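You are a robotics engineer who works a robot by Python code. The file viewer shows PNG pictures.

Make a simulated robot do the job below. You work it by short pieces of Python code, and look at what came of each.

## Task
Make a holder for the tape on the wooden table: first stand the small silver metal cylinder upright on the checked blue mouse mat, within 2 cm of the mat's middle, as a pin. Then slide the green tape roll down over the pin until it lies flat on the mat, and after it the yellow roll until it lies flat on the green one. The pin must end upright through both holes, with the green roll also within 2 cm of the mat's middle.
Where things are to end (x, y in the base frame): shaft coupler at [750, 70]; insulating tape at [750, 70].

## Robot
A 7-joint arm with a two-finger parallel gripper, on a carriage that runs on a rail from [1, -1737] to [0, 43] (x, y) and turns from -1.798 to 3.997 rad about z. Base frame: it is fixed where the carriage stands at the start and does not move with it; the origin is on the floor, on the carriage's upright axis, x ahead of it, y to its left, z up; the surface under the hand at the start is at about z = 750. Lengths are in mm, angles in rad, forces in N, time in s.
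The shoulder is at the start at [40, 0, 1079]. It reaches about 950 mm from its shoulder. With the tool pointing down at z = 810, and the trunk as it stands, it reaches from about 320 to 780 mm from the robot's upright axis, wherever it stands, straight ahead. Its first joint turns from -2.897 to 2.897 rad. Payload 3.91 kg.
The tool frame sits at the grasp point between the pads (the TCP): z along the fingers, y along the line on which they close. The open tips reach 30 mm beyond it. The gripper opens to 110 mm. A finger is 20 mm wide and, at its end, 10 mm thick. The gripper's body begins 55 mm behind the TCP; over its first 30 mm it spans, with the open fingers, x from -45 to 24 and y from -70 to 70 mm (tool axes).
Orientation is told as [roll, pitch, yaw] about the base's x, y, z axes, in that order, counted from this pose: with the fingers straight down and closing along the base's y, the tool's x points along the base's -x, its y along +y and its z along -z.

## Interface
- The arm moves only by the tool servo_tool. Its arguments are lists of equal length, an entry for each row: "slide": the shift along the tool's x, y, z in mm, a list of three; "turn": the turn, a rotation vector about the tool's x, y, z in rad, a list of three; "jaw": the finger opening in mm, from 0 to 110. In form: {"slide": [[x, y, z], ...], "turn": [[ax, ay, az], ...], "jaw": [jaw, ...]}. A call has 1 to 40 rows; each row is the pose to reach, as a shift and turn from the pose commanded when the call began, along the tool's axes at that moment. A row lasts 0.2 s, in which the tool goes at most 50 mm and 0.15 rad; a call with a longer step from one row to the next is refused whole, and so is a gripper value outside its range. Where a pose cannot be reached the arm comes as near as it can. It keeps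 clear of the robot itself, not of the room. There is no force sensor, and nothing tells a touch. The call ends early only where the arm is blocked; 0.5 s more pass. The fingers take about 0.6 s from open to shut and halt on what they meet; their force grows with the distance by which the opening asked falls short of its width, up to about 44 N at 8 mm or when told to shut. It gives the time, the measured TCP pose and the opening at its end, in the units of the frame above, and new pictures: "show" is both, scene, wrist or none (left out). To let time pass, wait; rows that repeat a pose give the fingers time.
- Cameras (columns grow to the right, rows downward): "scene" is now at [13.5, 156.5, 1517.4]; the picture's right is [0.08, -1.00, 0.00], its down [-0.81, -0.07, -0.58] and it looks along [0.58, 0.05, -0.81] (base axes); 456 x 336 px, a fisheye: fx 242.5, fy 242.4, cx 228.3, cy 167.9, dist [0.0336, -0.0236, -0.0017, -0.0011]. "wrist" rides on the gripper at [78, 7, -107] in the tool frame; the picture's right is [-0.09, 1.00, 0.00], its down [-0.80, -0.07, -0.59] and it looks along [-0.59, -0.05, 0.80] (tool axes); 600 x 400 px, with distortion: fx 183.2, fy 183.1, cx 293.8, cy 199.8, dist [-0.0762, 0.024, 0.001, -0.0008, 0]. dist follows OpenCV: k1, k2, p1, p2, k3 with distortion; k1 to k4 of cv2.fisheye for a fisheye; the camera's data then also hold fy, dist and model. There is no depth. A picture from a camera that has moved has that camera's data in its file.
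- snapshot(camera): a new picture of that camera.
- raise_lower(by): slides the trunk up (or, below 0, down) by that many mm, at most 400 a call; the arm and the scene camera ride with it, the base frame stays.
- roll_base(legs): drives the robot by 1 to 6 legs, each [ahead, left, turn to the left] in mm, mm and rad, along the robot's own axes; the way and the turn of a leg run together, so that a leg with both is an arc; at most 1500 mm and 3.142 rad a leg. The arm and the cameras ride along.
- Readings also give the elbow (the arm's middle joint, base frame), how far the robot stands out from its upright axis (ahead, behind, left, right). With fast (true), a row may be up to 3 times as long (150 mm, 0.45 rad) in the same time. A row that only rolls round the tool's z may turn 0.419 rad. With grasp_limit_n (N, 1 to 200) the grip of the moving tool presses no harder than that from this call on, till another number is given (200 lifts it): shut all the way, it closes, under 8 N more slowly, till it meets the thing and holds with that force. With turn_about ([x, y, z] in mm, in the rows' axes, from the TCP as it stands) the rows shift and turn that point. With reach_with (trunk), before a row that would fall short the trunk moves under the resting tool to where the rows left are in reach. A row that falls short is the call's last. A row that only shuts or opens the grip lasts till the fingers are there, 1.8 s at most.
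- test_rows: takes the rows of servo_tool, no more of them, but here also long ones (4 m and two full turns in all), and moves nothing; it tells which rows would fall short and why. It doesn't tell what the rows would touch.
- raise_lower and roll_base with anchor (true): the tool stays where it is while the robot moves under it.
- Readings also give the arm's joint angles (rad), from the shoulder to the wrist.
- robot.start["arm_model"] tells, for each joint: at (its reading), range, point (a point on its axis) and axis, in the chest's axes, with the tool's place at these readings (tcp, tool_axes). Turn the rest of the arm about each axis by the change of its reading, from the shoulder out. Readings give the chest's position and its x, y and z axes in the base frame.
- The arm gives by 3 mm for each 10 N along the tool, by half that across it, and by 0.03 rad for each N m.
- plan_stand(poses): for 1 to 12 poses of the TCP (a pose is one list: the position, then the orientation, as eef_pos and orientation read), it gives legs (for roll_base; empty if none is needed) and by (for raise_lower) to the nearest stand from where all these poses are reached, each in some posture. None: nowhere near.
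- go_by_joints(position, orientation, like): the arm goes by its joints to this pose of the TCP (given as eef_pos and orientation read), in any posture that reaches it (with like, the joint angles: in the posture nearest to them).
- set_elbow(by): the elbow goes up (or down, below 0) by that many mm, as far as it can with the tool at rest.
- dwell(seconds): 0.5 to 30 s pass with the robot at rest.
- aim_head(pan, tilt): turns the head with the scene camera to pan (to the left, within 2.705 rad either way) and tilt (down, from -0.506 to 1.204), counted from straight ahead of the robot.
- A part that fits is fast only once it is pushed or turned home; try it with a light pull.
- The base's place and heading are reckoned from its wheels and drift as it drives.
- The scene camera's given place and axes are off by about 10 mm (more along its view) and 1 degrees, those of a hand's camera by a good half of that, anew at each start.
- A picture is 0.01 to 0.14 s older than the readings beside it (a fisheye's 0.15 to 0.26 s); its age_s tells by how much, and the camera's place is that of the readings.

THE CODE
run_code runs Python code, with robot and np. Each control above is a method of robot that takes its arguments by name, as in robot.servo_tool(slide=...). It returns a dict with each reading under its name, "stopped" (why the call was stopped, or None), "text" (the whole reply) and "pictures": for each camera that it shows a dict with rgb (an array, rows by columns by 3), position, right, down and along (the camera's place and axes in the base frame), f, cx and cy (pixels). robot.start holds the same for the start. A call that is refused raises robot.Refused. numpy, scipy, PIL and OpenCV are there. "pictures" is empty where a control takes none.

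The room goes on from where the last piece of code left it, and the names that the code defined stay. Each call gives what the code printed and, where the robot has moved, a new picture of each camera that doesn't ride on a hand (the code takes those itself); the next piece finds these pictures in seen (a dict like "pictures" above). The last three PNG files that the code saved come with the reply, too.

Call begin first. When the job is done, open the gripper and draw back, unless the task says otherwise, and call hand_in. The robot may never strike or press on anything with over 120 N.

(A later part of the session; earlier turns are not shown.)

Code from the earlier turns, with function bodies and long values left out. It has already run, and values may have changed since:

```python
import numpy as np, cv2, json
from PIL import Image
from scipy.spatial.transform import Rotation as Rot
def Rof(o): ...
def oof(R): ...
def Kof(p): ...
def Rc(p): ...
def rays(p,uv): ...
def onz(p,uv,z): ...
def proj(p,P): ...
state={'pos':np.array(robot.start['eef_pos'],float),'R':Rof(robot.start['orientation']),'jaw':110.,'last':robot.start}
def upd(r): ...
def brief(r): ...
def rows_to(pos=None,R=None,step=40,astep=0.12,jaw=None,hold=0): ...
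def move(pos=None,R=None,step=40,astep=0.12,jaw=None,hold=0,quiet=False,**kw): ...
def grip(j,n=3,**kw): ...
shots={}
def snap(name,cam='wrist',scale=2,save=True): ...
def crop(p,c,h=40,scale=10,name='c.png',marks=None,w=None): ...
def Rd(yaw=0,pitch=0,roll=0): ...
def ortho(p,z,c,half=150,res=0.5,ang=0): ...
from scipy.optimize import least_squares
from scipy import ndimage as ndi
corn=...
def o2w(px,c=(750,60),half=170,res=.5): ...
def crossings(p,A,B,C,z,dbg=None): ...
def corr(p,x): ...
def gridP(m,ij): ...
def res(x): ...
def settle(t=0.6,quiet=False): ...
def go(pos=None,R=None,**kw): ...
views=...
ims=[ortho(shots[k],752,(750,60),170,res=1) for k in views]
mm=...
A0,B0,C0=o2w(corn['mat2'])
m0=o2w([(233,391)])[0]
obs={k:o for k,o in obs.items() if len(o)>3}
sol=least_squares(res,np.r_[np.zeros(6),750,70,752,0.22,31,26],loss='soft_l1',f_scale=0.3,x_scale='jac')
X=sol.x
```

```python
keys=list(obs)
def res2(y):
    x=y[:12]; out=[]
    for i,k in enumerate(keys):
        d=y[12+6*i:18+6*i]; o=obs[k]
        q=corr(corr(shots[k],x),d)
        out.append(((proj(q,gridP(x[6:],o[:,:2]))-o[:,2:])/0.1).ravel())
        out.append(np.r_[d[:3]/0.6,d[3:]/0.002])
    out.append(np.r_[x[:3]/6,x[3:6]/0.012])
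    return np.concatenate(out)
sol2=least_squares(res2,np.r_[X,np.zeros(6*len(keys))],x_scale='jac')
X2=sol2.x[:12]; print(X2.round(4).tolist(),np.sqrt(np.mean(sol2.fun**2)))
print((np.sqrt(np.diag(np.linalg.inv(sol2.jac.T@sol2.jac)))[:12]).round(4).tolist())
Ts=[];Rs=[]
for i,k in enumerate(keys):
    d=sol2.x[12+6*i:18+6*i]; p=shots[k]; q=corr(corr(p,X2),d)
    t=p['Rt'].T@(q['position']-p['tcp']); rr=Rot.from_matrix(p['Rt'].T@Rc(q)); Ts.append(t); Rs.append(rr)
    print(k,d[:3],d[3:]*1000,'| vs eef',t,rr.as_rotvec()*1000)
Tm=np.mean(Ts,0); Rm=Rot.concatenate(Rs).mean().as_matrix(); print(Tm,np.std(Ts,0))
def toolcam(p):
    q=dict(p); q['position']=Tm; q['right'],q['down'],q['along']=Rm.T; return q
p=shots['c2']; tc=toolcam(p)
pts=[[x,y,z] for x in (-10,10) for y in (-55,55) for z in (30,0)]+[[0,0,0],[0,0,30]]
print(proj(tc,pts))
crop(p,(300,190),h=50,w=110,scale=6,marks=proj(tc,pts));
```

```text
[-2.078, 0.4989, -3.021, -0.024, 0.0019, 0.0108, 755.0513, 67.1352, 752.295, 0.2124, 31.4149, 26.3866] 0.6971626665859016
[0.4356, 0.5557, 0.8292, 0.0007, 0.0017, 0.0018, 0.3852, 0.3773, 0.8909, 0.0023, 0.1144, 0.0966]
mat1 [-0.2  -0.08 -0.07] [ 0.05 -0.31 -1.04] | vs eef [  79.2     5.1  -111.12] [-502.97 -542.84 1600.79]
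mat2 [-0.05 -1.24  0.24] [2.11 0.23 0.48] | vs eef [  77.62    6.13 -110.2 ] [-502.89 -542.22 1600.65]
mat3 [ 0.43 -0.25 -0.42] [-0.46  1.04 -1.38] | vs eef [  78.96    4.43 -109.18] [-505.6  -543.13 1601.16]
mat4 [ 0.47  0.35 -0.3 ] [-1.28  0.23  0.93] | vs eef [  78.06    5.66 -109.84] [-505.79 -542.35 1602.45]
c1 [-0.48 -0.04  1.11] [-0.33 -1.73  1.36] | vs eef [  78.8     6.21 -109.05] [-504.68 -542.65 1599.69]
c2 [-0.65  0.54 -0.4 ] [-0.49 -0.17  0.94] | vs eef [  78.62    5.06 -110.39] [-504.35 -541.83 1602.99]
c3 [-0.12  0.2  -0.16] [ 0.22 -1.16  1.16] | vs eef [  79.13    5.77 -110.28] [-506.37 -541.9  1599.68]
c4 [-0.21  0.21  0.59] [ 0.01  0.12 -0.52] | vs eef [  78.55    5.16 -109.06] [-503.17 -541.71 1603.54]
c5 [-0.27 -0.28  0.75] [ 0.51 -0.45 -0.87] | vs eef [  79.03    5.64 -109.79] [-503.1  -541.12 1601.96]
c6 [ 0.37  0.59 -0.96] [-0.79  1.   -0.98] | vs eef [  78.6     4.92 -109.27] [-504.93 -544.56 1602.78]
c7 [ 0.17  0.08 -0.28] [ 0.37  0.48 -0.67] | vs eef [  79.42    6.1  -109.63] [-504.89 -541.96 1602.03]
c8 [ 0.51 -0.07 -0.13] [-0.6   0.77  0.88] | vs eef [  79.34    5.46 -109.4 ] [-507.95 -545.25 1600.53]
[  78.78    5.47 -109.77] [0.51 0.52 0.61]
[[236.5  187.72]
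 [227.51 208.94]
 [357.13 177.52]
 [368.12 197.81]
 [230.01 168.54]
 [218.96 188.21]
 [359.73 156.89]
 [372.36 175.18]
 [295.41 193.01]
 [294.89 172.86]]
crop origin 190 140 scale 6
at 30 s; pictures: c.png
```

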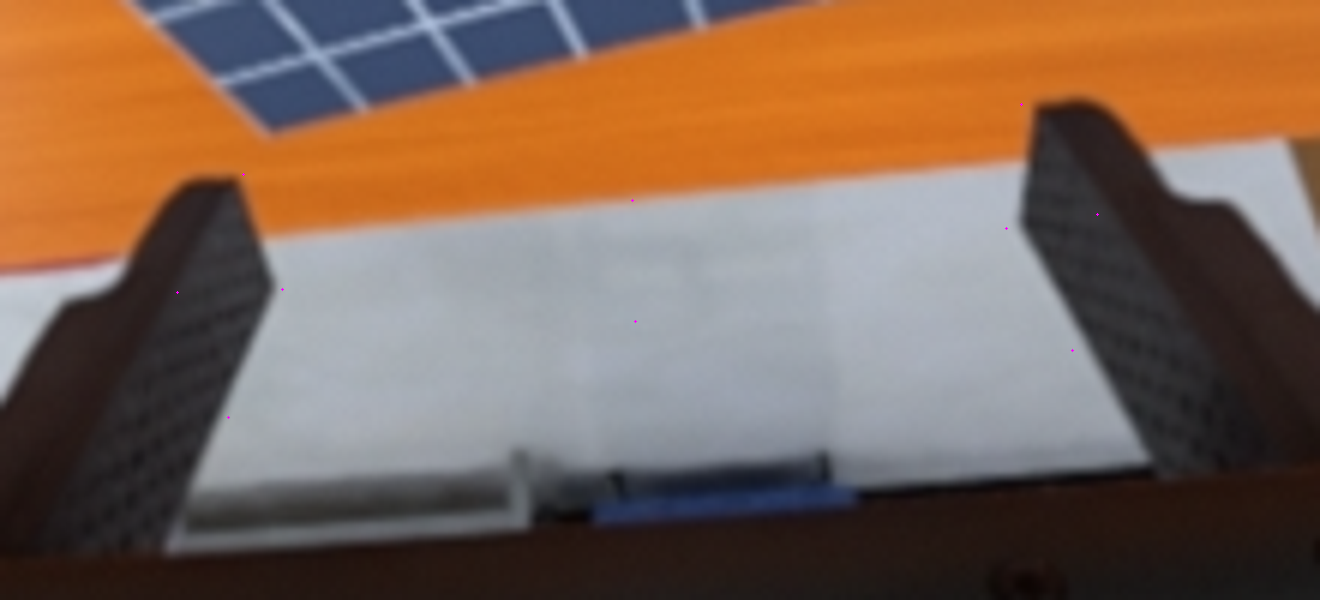

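```python
def cal(p):
    a=corr(p,X2)
    pos=0.5*(a['position']+p['tcp']+p['Rt']@Tm)
    M=Rot.from_matrix(np.array([Rc(a),p['Rt']@Rm])).mean().as_matrix()
    q=dict(p); q['position']=pos; q['right'],q['down'],q['along']=M.T; return q
go([620,250,930],Rd(0.3))
go([560,374,870],Rd(0)); snap('o1')
go([550,374,870],Rd(1.3)); snap('o2')
go([520,330,870],Rd(0.6,-0.3)); snap('o3')
```

```text
t 31.7 pos [618.2, 250.9, 929.6] ori [-0.002, -0.002, 0.301] open 110.2 stopped None q [-0.328, 0.848, 0.134, 1.314, -0.124, 0.984, 0.183]
t 33.5 pos [559.3, 372.2, 868.7] ori [0.004, -0.004, -0.004] open 110.2 stopped None q [-0.586, 0.955, 0.058, 1.288, -0.058, 0.897, 0.66]
t 36.6 pos [552.9, 372.7, 870.7] ori [0.004, -0.001, 1.303] open 110.2 stopped None q [-0.428, 0.974, 0.344, 1.3, -0.351, 0.929, -0.457]
t 39.1 pos [520.4, 332.2, 869.5] ori [0.0, -0.298, 0.599] open 110.2 stopped None q [-0.525, 0.737, 0.106, 1.782, -0.215, 0.335, 0.187]
at 39 s; pictures: scene, o1.png, o2.png, o3.png
```

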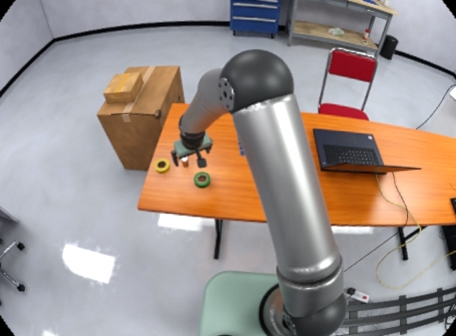

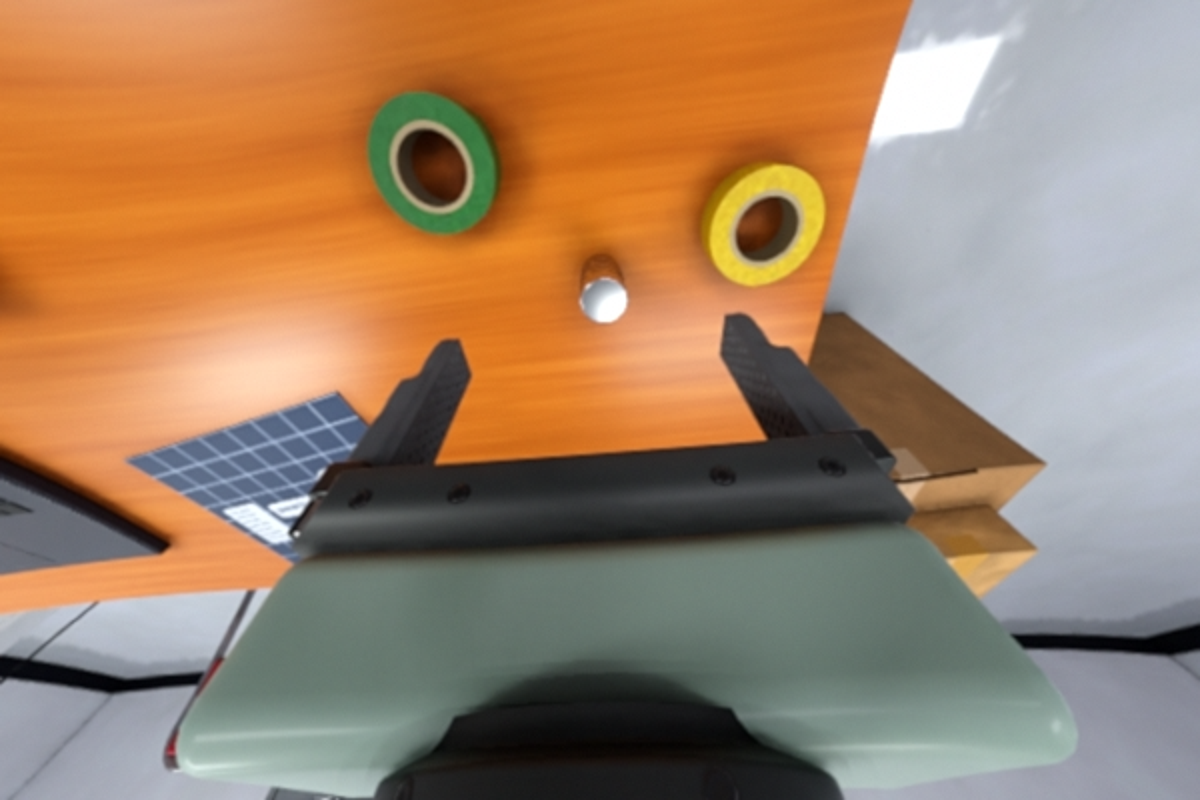

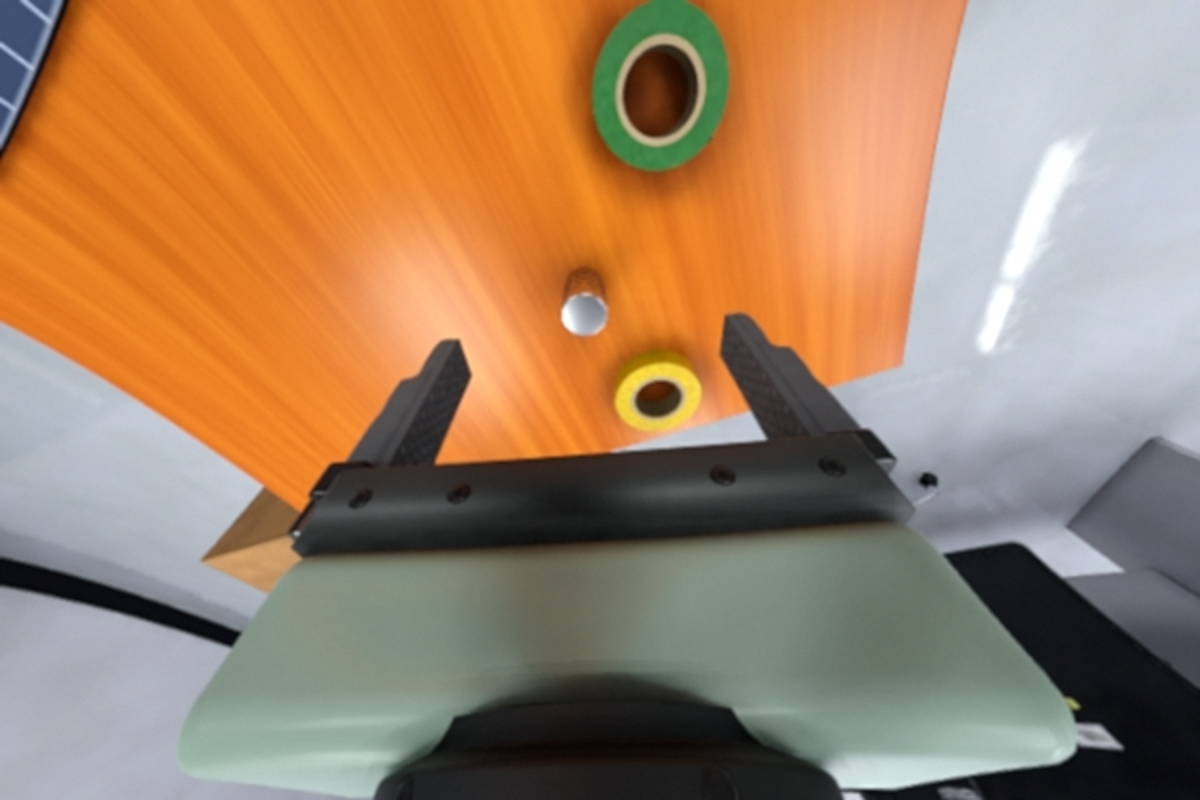

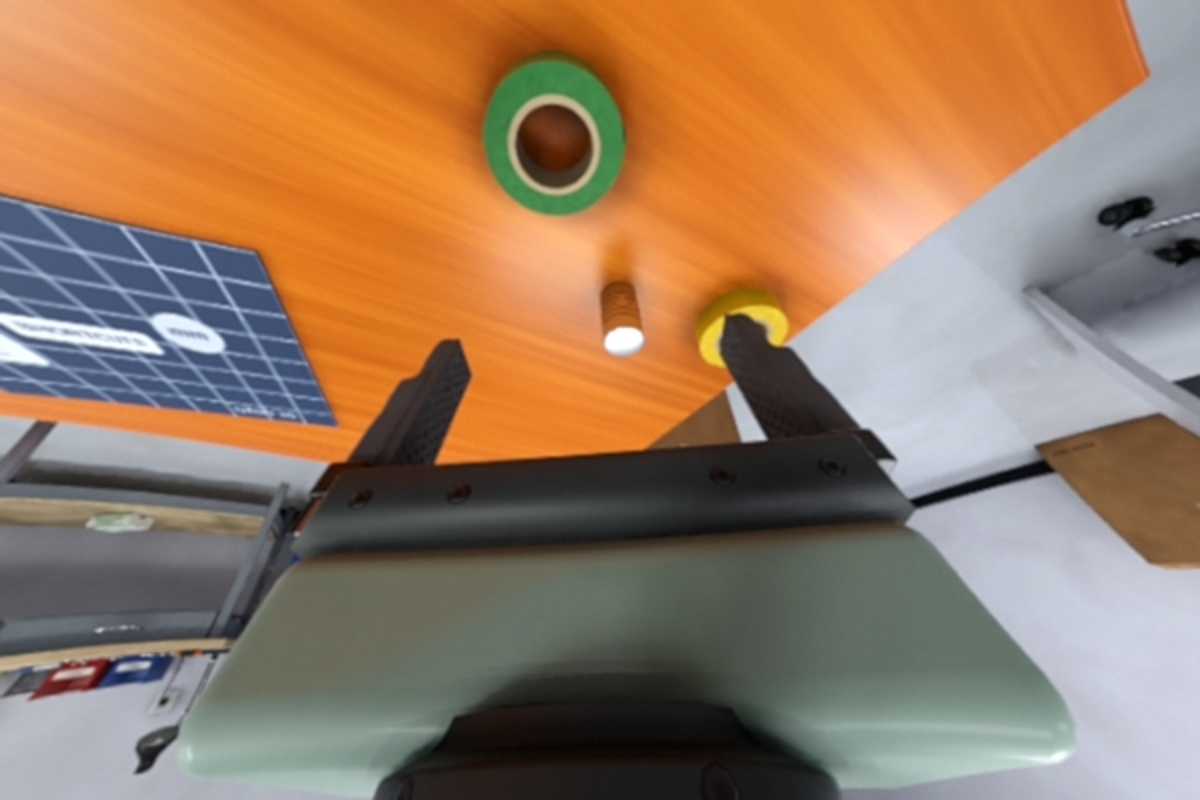

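```python
def tri(ps,uvs):
    A=np.zeros((3,3)); b=np.zeros(3)
    for p,uv in zip(ps,uvs):
        d=rays(p,[uv])[0]; M=np.eye(3)-np.outer(d,d); A+=M; b+=M@p['position']
    return np.linalg.solve(A,b)
def circ(c,r,n=72,a=None):
    a=np.linspace(0,2*np.pi,n,endpoint=False) if a is None else a
    return np.c_[c[0]+r*np.cos(a),c[1]+r*np.sin(a),np.full(len(a),c[2])]
def edgepts(p,c,r,feat,sign,w=2.5,n=72,thr=0):
    a=np.linspace(0,2*np.pi,n,endpoint=False); t=np.arange(-w,w+.01,0.1)
    F=feat(p['rgb'].astype(np.float32)); out=[]
    P=np.array([circ(c,r+tt,a=a) for tt in t]); uv=proj(p,P.reshape(-1,3)).reshape(len(t),n,2).astype(np.float32)
    prof=ndi.map_coordinates(F,[uv[...,1],uv[...,0]],order=3,mode='nearest')
    g=sign*ndi.gaussian_filter1d(prof,3,axis=0,order=1,mode='nearest')
    for j in range(n):
        i=np.argmax(g[:,j])
        if 1<i<len(t)-2 and g[i,j]>thr and 1<uv[i,j,0]<598 and 1<uv[i,j,1]<398: out.append(uv[i,j])
    return np.array(out)
def fitcirc(ps,c,r,feat,sign,w=2.5,fixz=False,thr=0,its=3):
    x=np.r_[c,r].astype(float)
    for it in range(its):
        E=[edgepts(p,x[:3],x[3],feat,sign,w,thr=thr) for p in ps]
        def f(y):
            z=c[2] if fixz else y[2]
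            return np.concatenate([np.linalg.norm(onz(p,e,z)[:,:2]-y[:2],axis=1)-y[3] for p,e in zip(ps,E) if len(e)]+[[(y[2]-z)]])
        s_=least_squares(f,x,loss='cauchy',f_scale=0.4); x=s_.x
    return x,np.median(abs(s_.fun)),[len(e) for e in E]
O=[cal(shots[k]) for k in ['o1','o2','o3']]
cy=tri(O,np.array([(604,300),(584,314),(624,340)])/2-.25); print('cyl top',cy)
gr=tri(O,np.array([(432,167),(661,90),(554,144)])/2-.25); print('green',gr)
ye=tri(O[:2],np.array([(768,228),(658,397)])/2-.25); print('yellow',ye)
fB=lambda I:I[...,2]; fL=lambda I:I.mean(2); fR=lambda I:I[...,0]; fG=lambda I:I[...,1]
print('cyl',fitcirc(O,cy,12,fB,-1))
print('green hole',fitcirc(O,gr,17,fG,1))
print('green core',fitcirc(O,gr,20,fR,-1))
print('green out',fitcirc(O,gr,31,lambda I:I[...,1]-I[...,0],-1,w=4))
print('yel hole',fitcirc(O[:2],ye,16,fG,1))
print('yel out',fitcirc(O[:2],ye,30,fG,-1,w=4))
ims=[crop(q,proj(q,cy-[0,0,15])[0],h=30,scale=8,name=None) for q in O]
Image.fromarray(np.hstack(ims)).save('c.png')
```

```text
cyl top [558.13 379.85 791.57]
green [488.49 299.03 765.01]
yellow [535.88 476.68 759.99]
cyl (array([557.75, 379.38, 793.55,  12.43]), np.float64(0.3169958423483905), [72, 72, 72])
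green hole (array([489.55, 300.12, 768.07,  17.11]), np.float64(0.29431918751928166), [72, 72, 72])
green core (array([489.53, 300.06, 768.14,  20.58]), np.float64(0.30190427199964986), [72, 72, 72])
green out (array([489.58, 300.16, 767.17,  31.26]), np.float64(0.3340128810335514), [72, 69, 72])
yel hole (array([535.93, 473.9 , 765.14,  17.29]), np.float64(0.19685314353151284), [72, 72])
yel out (array([536.04, 473.97, 764.82,  31.96]), np.float64(0.21351473844836377), [72, 72])
crop origin 271 115 scale 8
crop origin 262 122 scale 8
crop origin 280 131 scale 8
at 39 s; pictures: c.png
```

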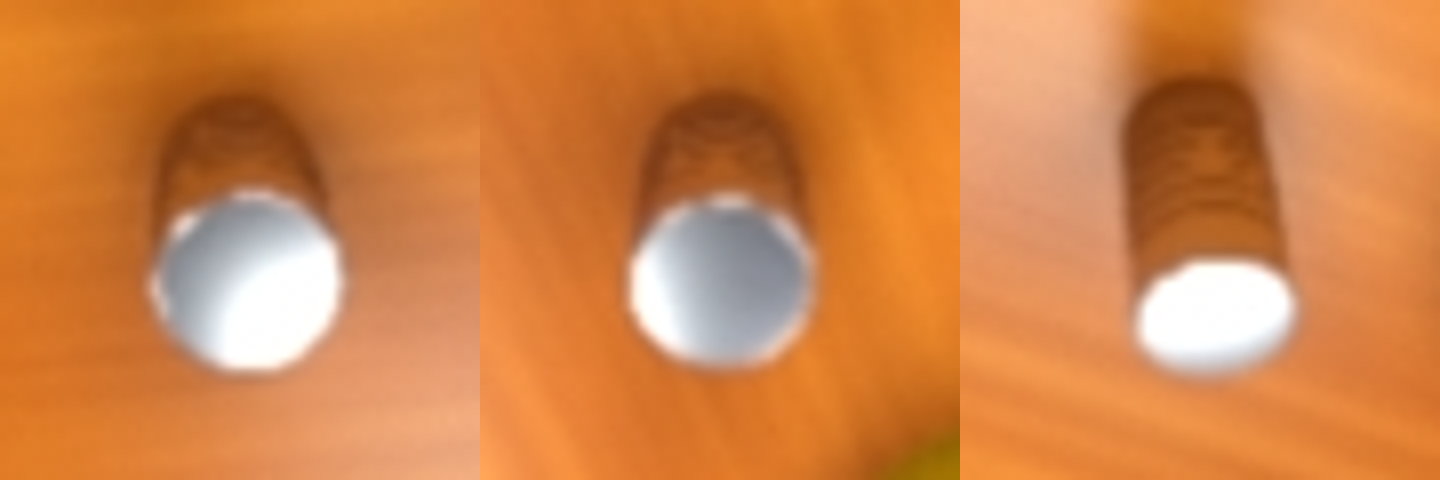

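```python
cyl=np.array([557.8,379.4,793.5])
go([557.8,379.4,870],Rd(0.3),jaw=60)
go([557.8,379.4,835],Rd(0.3),step=20); p=cal(snap('h1'))
x=fitcirc([p],cyl,12.4,fB,-1,fixz=True); print(x, p['Rt'].T@(x[0][:3]-p['tcp']))
print(fitcirc(O+[p],cyl,12.4,fB,-1))
crop(p,proj(p,cyl)[0],h=60,w=90,scale=6,marks=np.r_[proj(p,circ(cyl,12.5,36)),proj(p,circ([cyl[0],cyl[1],750],12.5,36))]);
```

```text
t 40.9 pos [555.4, 380.6, 871.5] ori [-0.003, 0.0, 0.307] open 60.3 stopped None q [-0.592, 0.963, 0.079, 1.26, -0.084, 0.922, 0.38]
t 42.4 pos [559.3, 378.3, 835.2] ori [-0.003, 0.001, 0.296] open 60.3 stopped None q [-0.588, 1.025, 0.072, 1.251, -0.084, 0.871, 0.386]
(array([558.17, 381.19, 793.5 ,  13.51]), np.float64(0.8449085621021268), [70]) [ 0.19  3.22 41.69]
(array([557.74, 379.42, 793.49,  12.45]), np.float64(0.4970803376896953), [72, 72, 72, 70])
crop origin 207 105 scale 6
at 42 s; pictures: scene, h1.png, c.png
```

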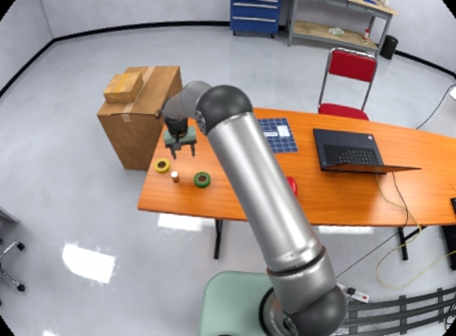

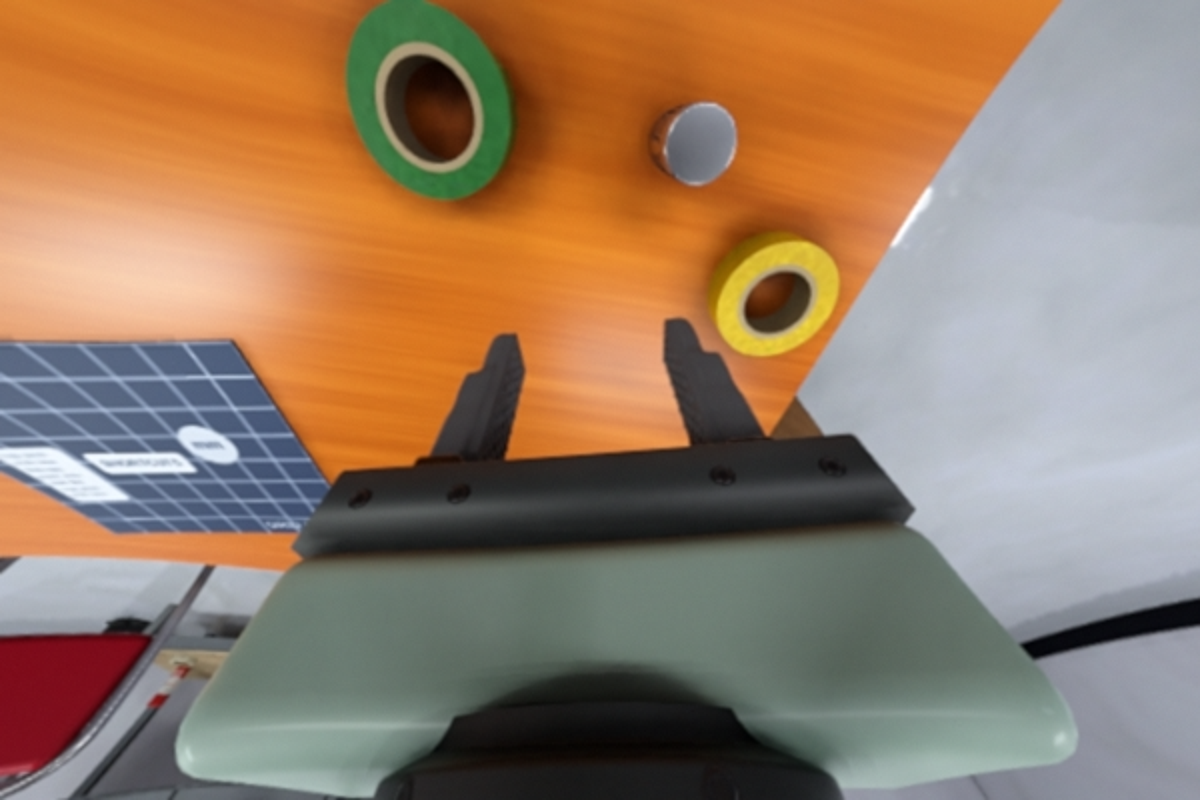

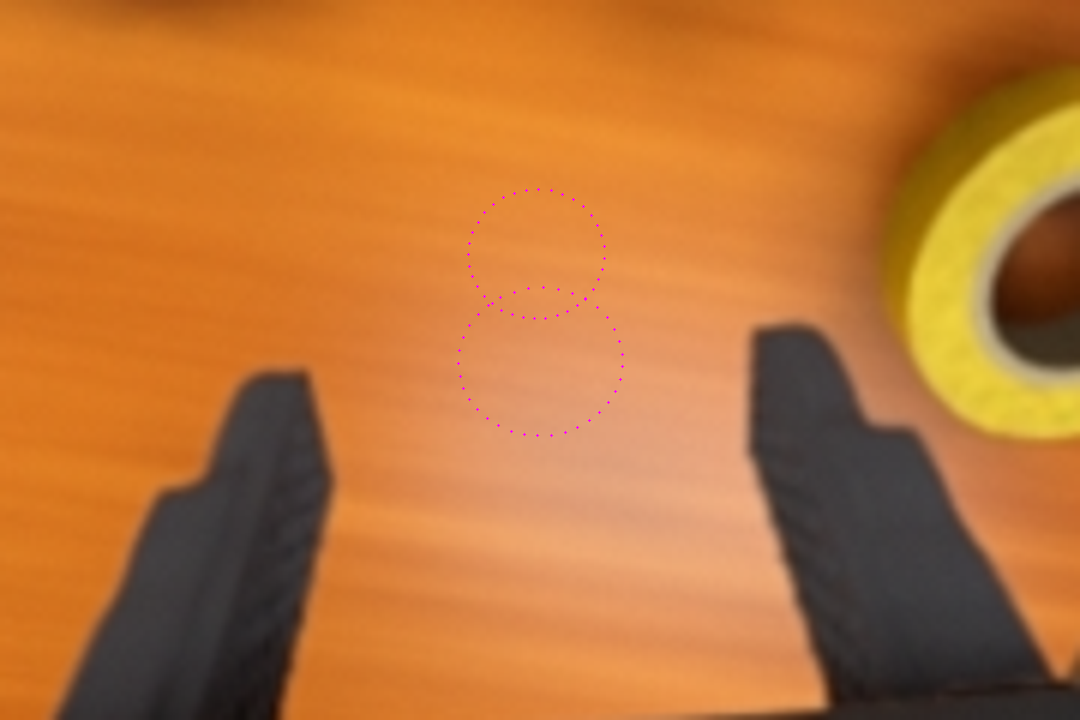

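```python
c0=onz(p,[(700/2-.25,143/2-.25)],793.5)[0]; print(c0)
print('cyl',fitcirc([p],c0,12.4,fB,-1,fixz=True))
print('green',fitcirc([p],[489.5,300.1,768],17.1,fG,1,fixz=True))
print('yel',fitcirc([p],[535.9,473.9,765.1],17.1,fG,1,fixz=True))
go([557.8,379.4,870],Rd(0.3))
go([c0[0],c0[1],870],Rd(0.3)); p2=cal(snap('h2'))
go([c0[0],c0[1],870],Rd(1.5)); p3=cal(snap('h3'))
print('cyl',fitcirc([p,p2,p3],c0,12.4,fB,-1))
```

```text
[478.77 400.5  793.5 ]
cyl (array([479.49, 400.81, 793.5 ,  12.61]), np.float64(0.1010755551684479), [72])
green (array([489.38, 299.85, 768.  ,  17.18]), np.float64(0.00465828989489836), [72])
yel (array([536.14, 474.21, 765.1 ,  17.43]), np.float64(0.08802852169666764), [72])
t 43.6 pos [556.7, 377.7, 869.7] ori [0.005, -0.002, 0.296] open 60.3 stopped None q [-0.585, 0.96, 0.08, 1.272, -0.077, 0.909, 0.38]
t 45.2 pos [480.8, 403.1, 873.0] ori [-0.004, -0.001, 0.304] open 60.3 stopped None q [-0.693, 0.855, 0.073, 1.485, -0.082, 0.803, 0.494]
t 48.1 pos [478.9, 397.1, 866.9] ori [0.0, -0.001, 1.498] open 60.3 stopped None q [-0.504, 0.885, 0.353, 1.504, -0.372, 0.819, -0.506]
cyl (array([479.72, 400.29, 795.25,  12.47]), np.float64(0.28688734772999247), [72, 72, 72])
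at 48 s; pictures: scene, h2.png, h3.png
```

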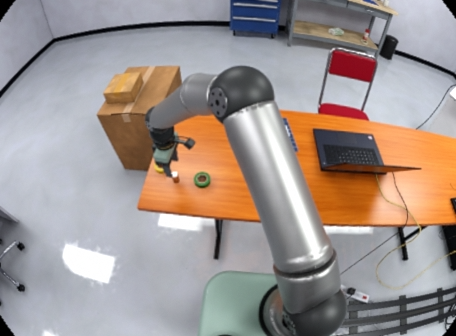

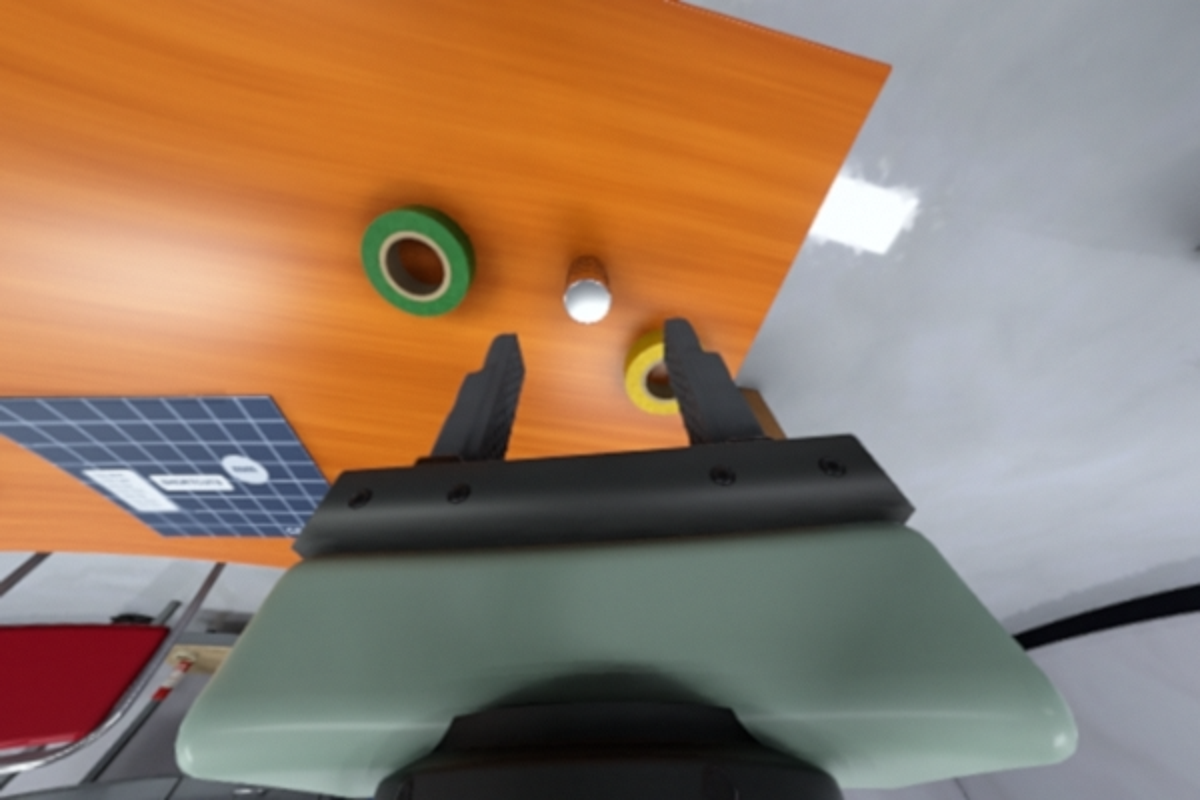

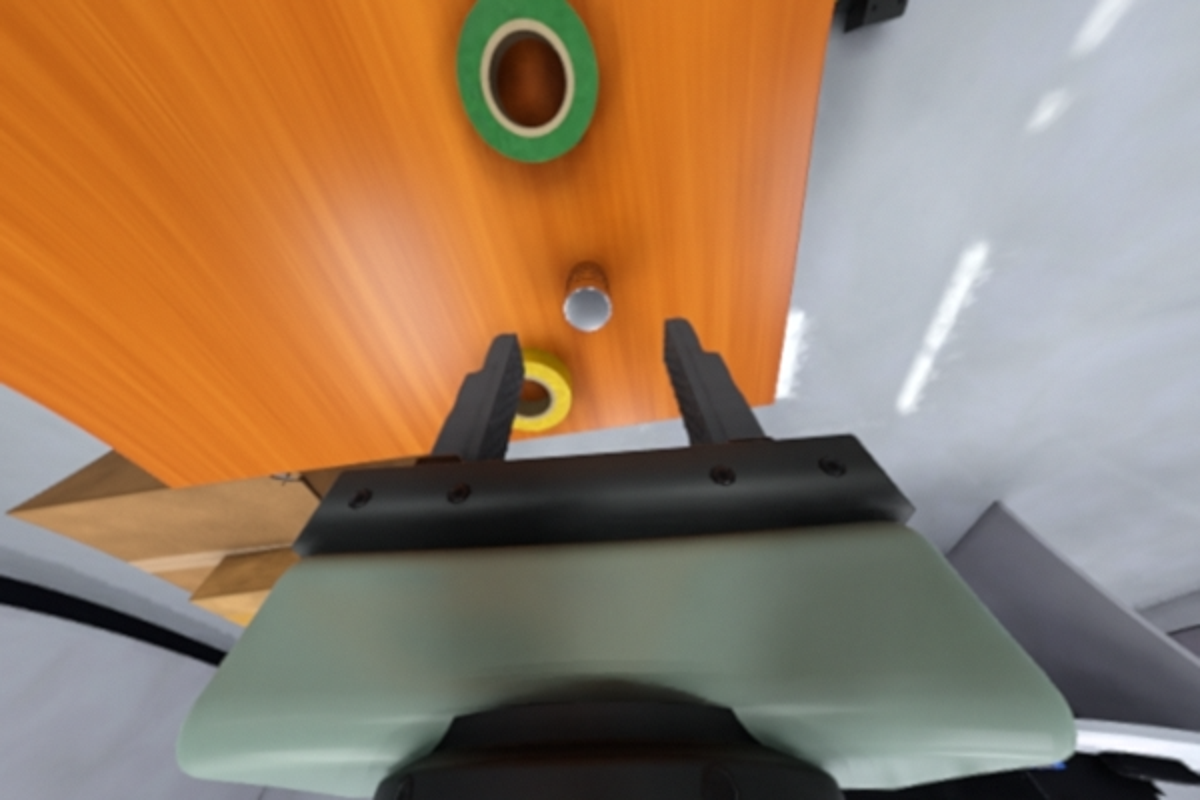

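```python
cmd={'pos':state['pos'].copy(),'R':state['R'].copy(),'n':1}
def mv(pos=None,R=None,step=40,astep=0.12,jaw=None,hold=0,wait=0.5,learn=True,ease=True,**kw):
    p0,Rr=cmd['pos'],cmd['R']
    pos=p0.copy() if pos is None else np.array(pos,float); R=Rr.copy() if R is None else R
    d=Rr.T@(pos-p0); rv=Rot.from_matrix(Rr.T@R).as_rotvec()
    n=max(np.linalg.norm(d)/step,np.linalg.norm(rv)/astep)
    n=int(max(1,np.ceil(n*(1.57 if ease else 1))))
    f=[(0.5-0.5*np.cos(np.pi*(i+1)/n)) if ease else (i+1)/n for i in range(n)]+[1]*hold
    j=state['jaw'] if jaw is None else jaw
    r=robot.servo_tool(slide=[(d*a).tolist() for a in f],turn=[(rv*a).tolist() for a in f],jaw=[float(j)]*len(f),**kw)
    state['jaw']=j; cmd['pos']=pos; cmd['R']=R
    if r['stopped'] or 'short' in r['text']: print('!!',r['text'])
    if wait: r=robot.dwell(seconds=wait)
    upd(r)
    e=state['pos']-cmd['pos']; er=Rot.from_matrix(state['R']@cmd['R'].T).as_rotvec()
    print('t',r['time_s'],'pos',r['eef_pos'],'ori',r['orientation'],'open',r['opening'],'err',e,er*1000)
    if learn and np.linalg.norm(e)<6:
        cmd['n']=min(cmd['n']+1,6); g=1/cmd['n']
        cmd['pos']=cmd['pos']+g*e; cmd['R']=Rot.from_rotvec(g*er).as_matrix()@cmd['R']
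    return r
cyl=np.array([479.7,400.4,794.5])
mv([479.7,400.4,870],Rd(0.3))
mv([479.7,400.4,850],Rd(0.3))
mv([479.7,400.4,835],Rd(0.3),step=15)
p=cal(snap('h4'))
x=fitcirc([p],cyl,12.4,fB,-1,fixz=True); print(x, p['Rt'].T@(x[0][:3]-p['tcp']))
crop(p,proj(p,cyl)[0],h=60,w=90,scale=6,marks=np.r_[proj(p,circ(cyl,12.5,36)),proj(p,circ([cyl[0],cyl[1],750],12.5,36))]);
```

```text
t 52.0 pos [477.9, 401.9, 869.5] ori [0.003, 0.003, 0.297] open 60.3 err [-1.8  1.5 -0.5] [ 1.99  3.75 -3.  ]
t 53.3 pos [480.9, 400.1, 848.9] ori [0.003, 0.003, 0.299] open 60.3 err [ 1.2 -0.3 -1.1] [ 1.98  3.75 -1.  ]
t 54.7 pos [479.6, 400.1, 835.2] ori [0.003, 0.003, 0.299] open 60.3 err [-0.1 -0.3  0.2] [ 1.98  3.75 -1.  ]
(array([479.25, 399.54, 794.5 ,  12.3 ]), np.float64(0.19415425053731106), [72]) [ 0.38 -0.55 40.7 ]
crop origin 205 107 scale 6
at 55 s; pictures: scene, h4.png, c.png
```

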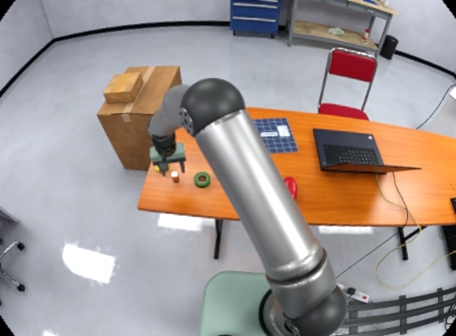

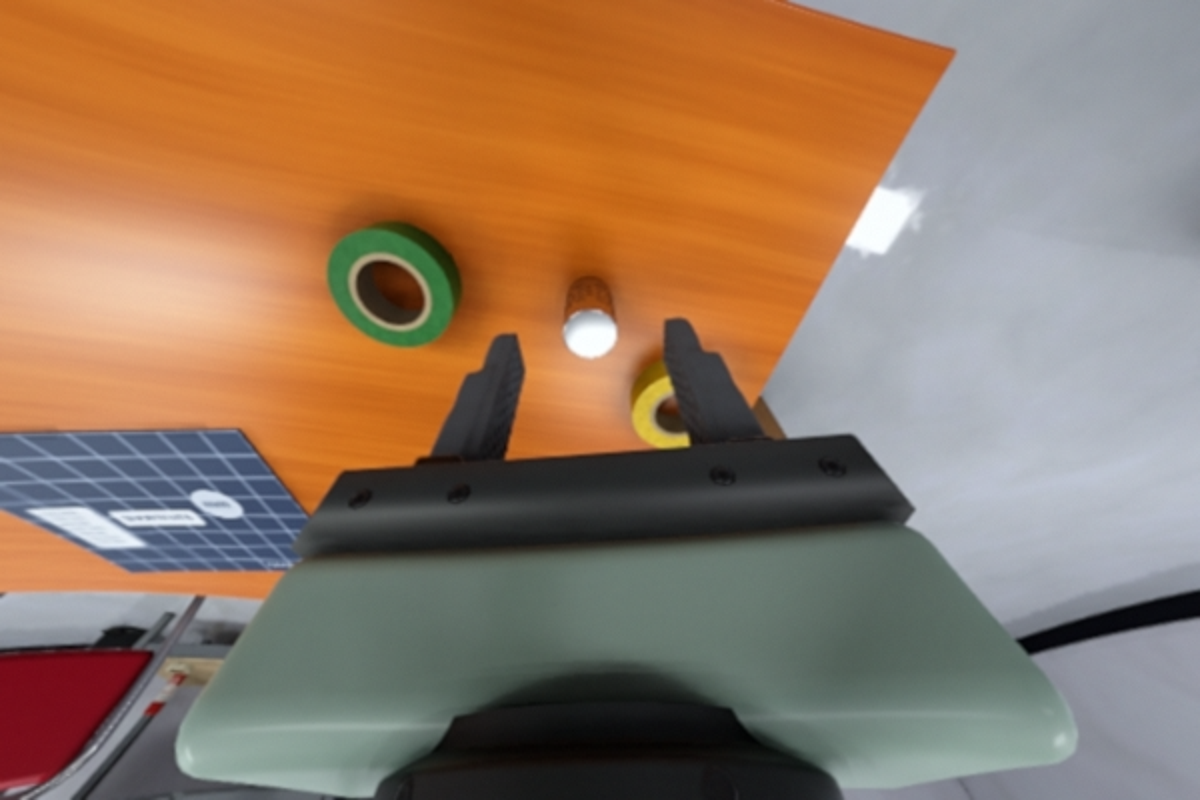

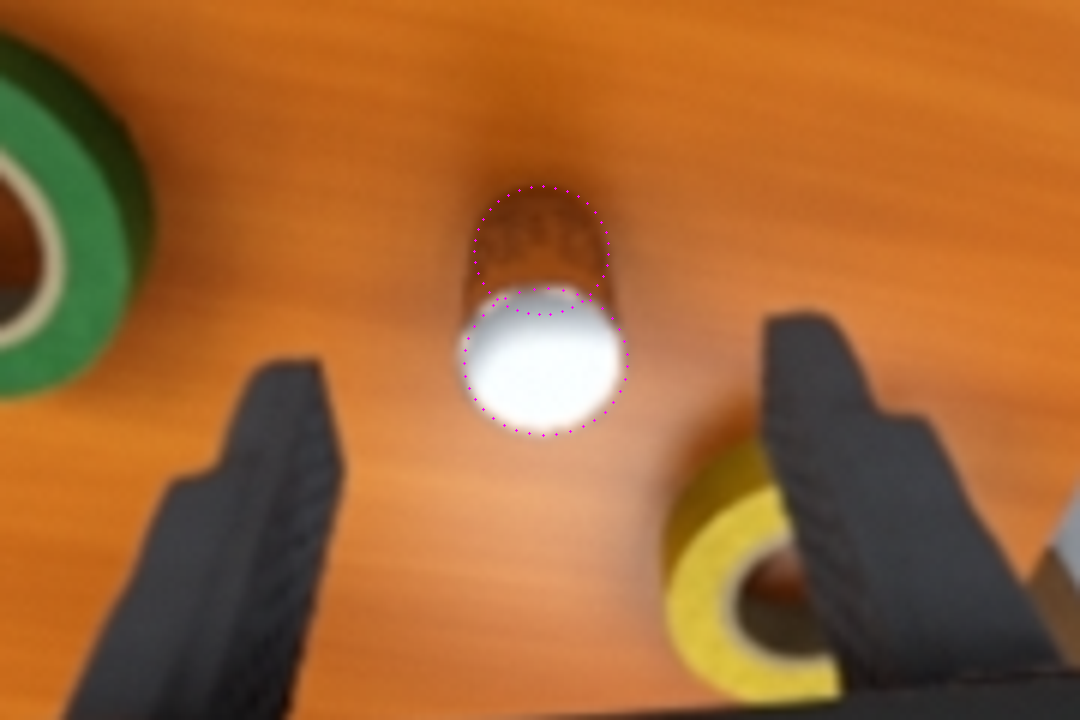

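```python
mv([479.5,400.0,794],Rd(0.3),step=15,jaw=50)
p=cal(snap('h5',save=False))
x=fitcirc([p],cyl,12.4,fB,-1,fixz=True); print(x, p['Rt'].T@(x[0][:3]-p['tcp']))
a=crop(p,proj(p,cyl)[0]-[0,15],h=50,w=60,scale=6,name=None,marks=np.r_[proj(p,circ(cyl,12.5,36)),proj(p,circ([cyl[0],cyl[1],750],12.5,36))])
if np.linalg.norm(x[0][:2]-p['tcp'][:2])<3 and x[1]<0.5:
    grip(30,n=3,grasp_limit_n=20); grip(0,n=5); settle()
    p=cal(snap('h6'))
    b=crop(p,proj(p,cyl)[0]-[0,15],h=50,w=60,scale=6,name=None,marks=np.r_[proj(p,circ(cyl,12.5,36)),proj(p,circ([cyl[0],cyl[1],750],12.5,36))])
    a=np.hstack([a,b])
Image.fromarray(a).save('c.png')
```

```text
t 56.5 pos [480.8, 402.1, 794.2] ori [0.003, 0.003, 0.299] open 50.1 err [1.3 2.1 0.2] [ 1.98  3.75 -1.  ]
(array([479.81, 400.32, 794.5 ,  12.1 ]), np.float64(0.2004425321341774), [72]) [ 1.47 -1.41 -0.3 ]
crop origin 233 128 scale 6
t 58.1 pos [480.8, 402.1, 794.3] ori [0.003, 0.003, 0.299] open 30.5 stopped None q [-0.689, 0.995, 0.077, 1.464, -0.096, 0.686, 0.506]
t 59.7 pos [479.7, 402.6, 793.8] ori [0.003, 0.003, 0.299] open 23.9 stopped None q [-0.689, 0.995, 0.077, 1.464, -0.098, 0.686, 0.506]
t 60.3 pos [479.7, 402.6, 793.8] ori [0.003, 0.003, 0.299] open 23.9 stopped None q [-0.689, 0.995, 0.077, 1.464, -0.098, 0.686, 0.506]
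crop origin 233 129 scale 6
at 60 s; pictures: scene, h6.png, c.png
```

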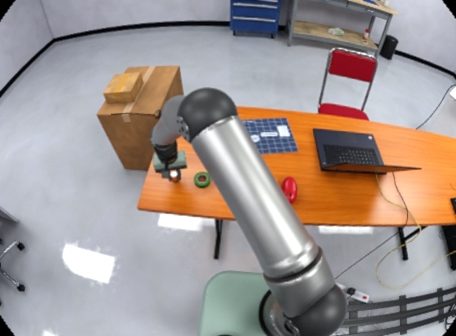

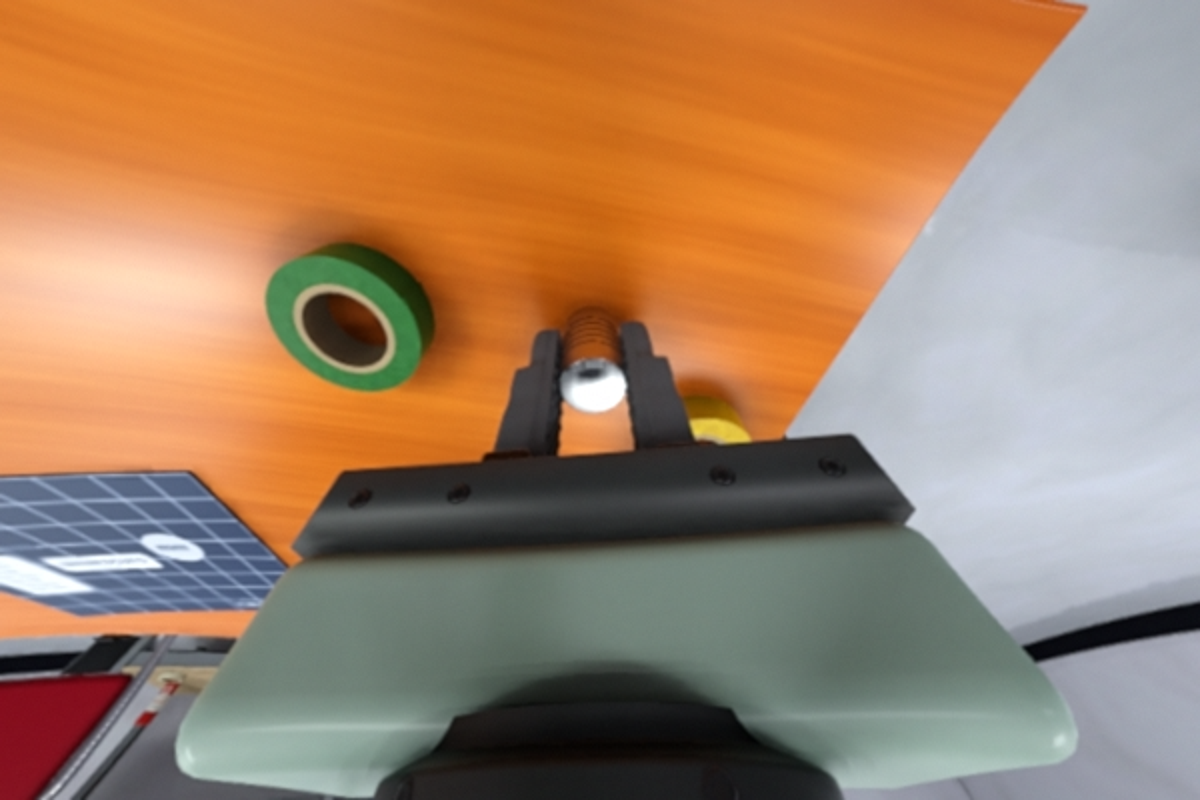

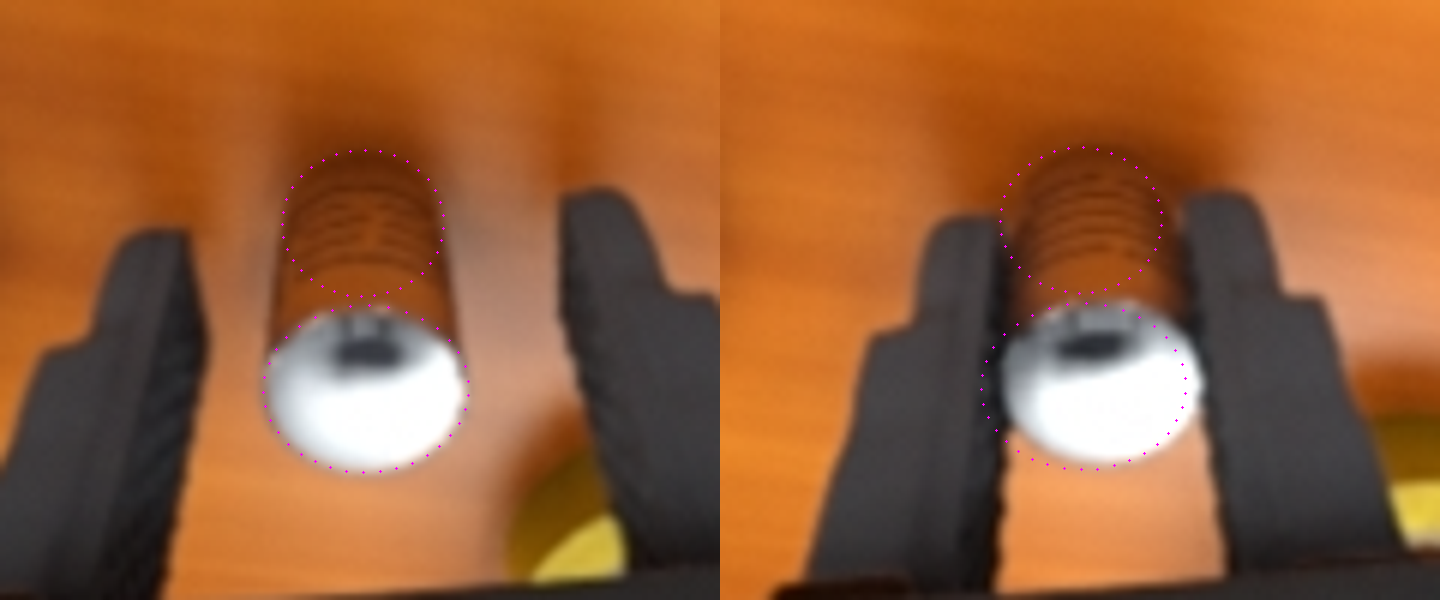

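```python
zg=794.0
mv([479.7,401,860],Rd(0.3),step=20)
mv([620,240,870],Rd(0.15),step=35,wait=0,learn=False)
mv([753,68,860],Rd(0.0),step=35)
p=cal(snap('m1'))
A,B,C=gridP(X2[6:],np.array([[0,0],[8,0],[8,8.]]))[:,:2]
def matcheck(p):
    o=crossings(p,A,B,C,X2[8]); e=onz(p,o[:,2:],X2[8])-gridP(X2[6:],o[:,:2]); print('mat crossings',len(o),e.mean(0),e.std(0)); return o
matcheck(p)
x=fitcirc([p],p['tcp']+[0,0,0.5],12.4,fB,-1,fixz=True); print(x, p['Rt'].T@(x[0][:3]-p['tcp']))
```

```text
t 62.4 pos [479.4, 402.3, 860.2] ori [0.003, 0.003, 0.299] open 23.9 err [-0.3  1.3  0.2] [ 1.98  3.75 -1.  ]
t 64.8 pos [620.6, 239.9, 870.5] ori [-0.002, 0.001, 0.156] open 23.9 err [ 0.6 -0.1  0.5] [-2.13  0.68  6.  ]
t 67.8 pos [753.8, 70.9, 861.3] ori [0.001, -0.002, 0.006] open 23.9 err [0.8 2.9 1.3] [ 1.01 -2.    6.  ]
mat crossings 22 [-0.21  0.06  0.  ] [0.1  0.09 0.  ]
(array([753.15,  69.26, 861.8 ,  12.65]), np.float64(0.4026033277766006), [69]) [ 0.66 -1.64 -0.5 ]
at 68 s; pictures: scene, m1.png
```

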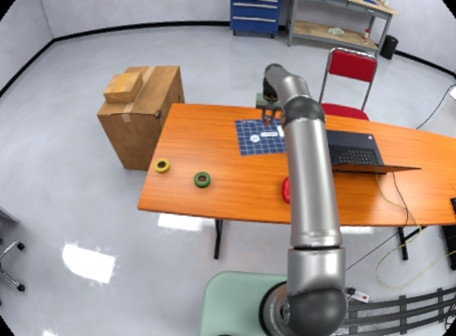

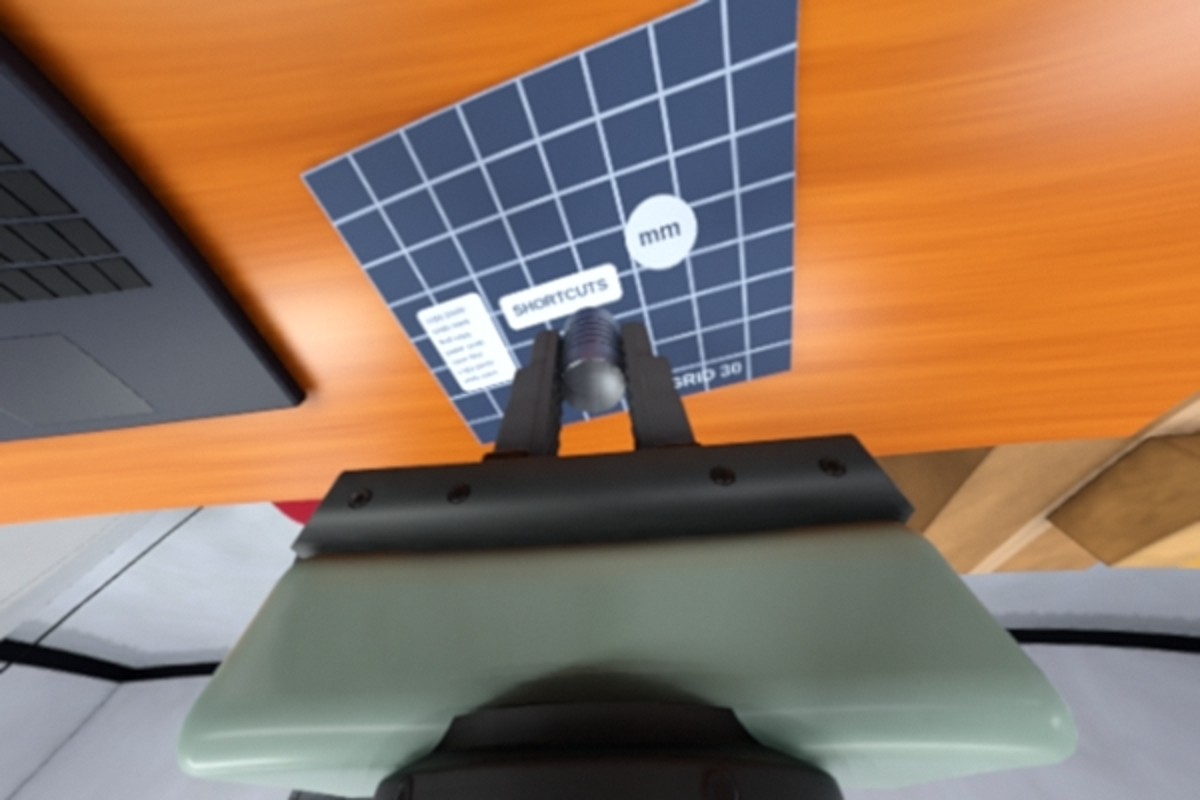

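```python
mv([754,67.5,810],Rd(0.0),step=20)
ims=[]
for z in [801,798,796,795]:
    mv([754,67.5,z],Rd(0.0),step=5,learn=(z>799))
    p=cal(snap('d%d'%z,save=False)); matcheck(p)
    ims.append(crop(p,(296,180),h=40,w=30,scale=6,name=None))
Image.fromarray(np.hstack(ims)).save('c.png')
```

```text
t 69.5 pos [754.2, 67.7, 810.3] ori [0.001, -0.002, 0.006] open 23.9 err [0.2 0.2 0.3] [ 1.01 -2.    6.  ]
t 71.0 pos [755.9, 67.6, 801.4] ori [0.001, -0.002, 0.006] open 23.9 err [1.9 0.1 0.4] [ 1.01 -2.    6.  ]
mat crossings 20 [ 0.47 -0.57  0.  ] [0.13 0.23 0.  ]
crop origin 266 140 scale 6
t 72.0 pos [755.3, 67.8, 799.2] ori [0.002, -0.001, -0.003] open 23.9 err [1.3 0.3 1.2] [ 2. -1. -3.]
mat crossings 20 [ 0.21 -0.35  0.  ] [0.21 0.38 0.  ]
crop origin 266 140 scale 6
t 72.9 pos [753.4, 68.4, 798.1] ori [0.002, -0.001, -0.003] open 23.9 err [-0.6  0.9  2.1] [ 2. -1. -3.]
mat crossings 20 [-0.66 -0.16  0.  ] [0.22 0.46 0.  ]
crop origin 266 140 scale 6
t 73.8 pos [753.5, 68.4, 797.6] ori [0.002, -0.001, -0.003] open 23.9 err [-0.5  0.9  2.6] [ 2. -1. -3.]
mat crossings 20 [-0.59 -0.15  0.  ] [0.22 0.47 0.  ]
crop origin 266 140 scale 6
at 74 s; pictures: scene, c.png
```

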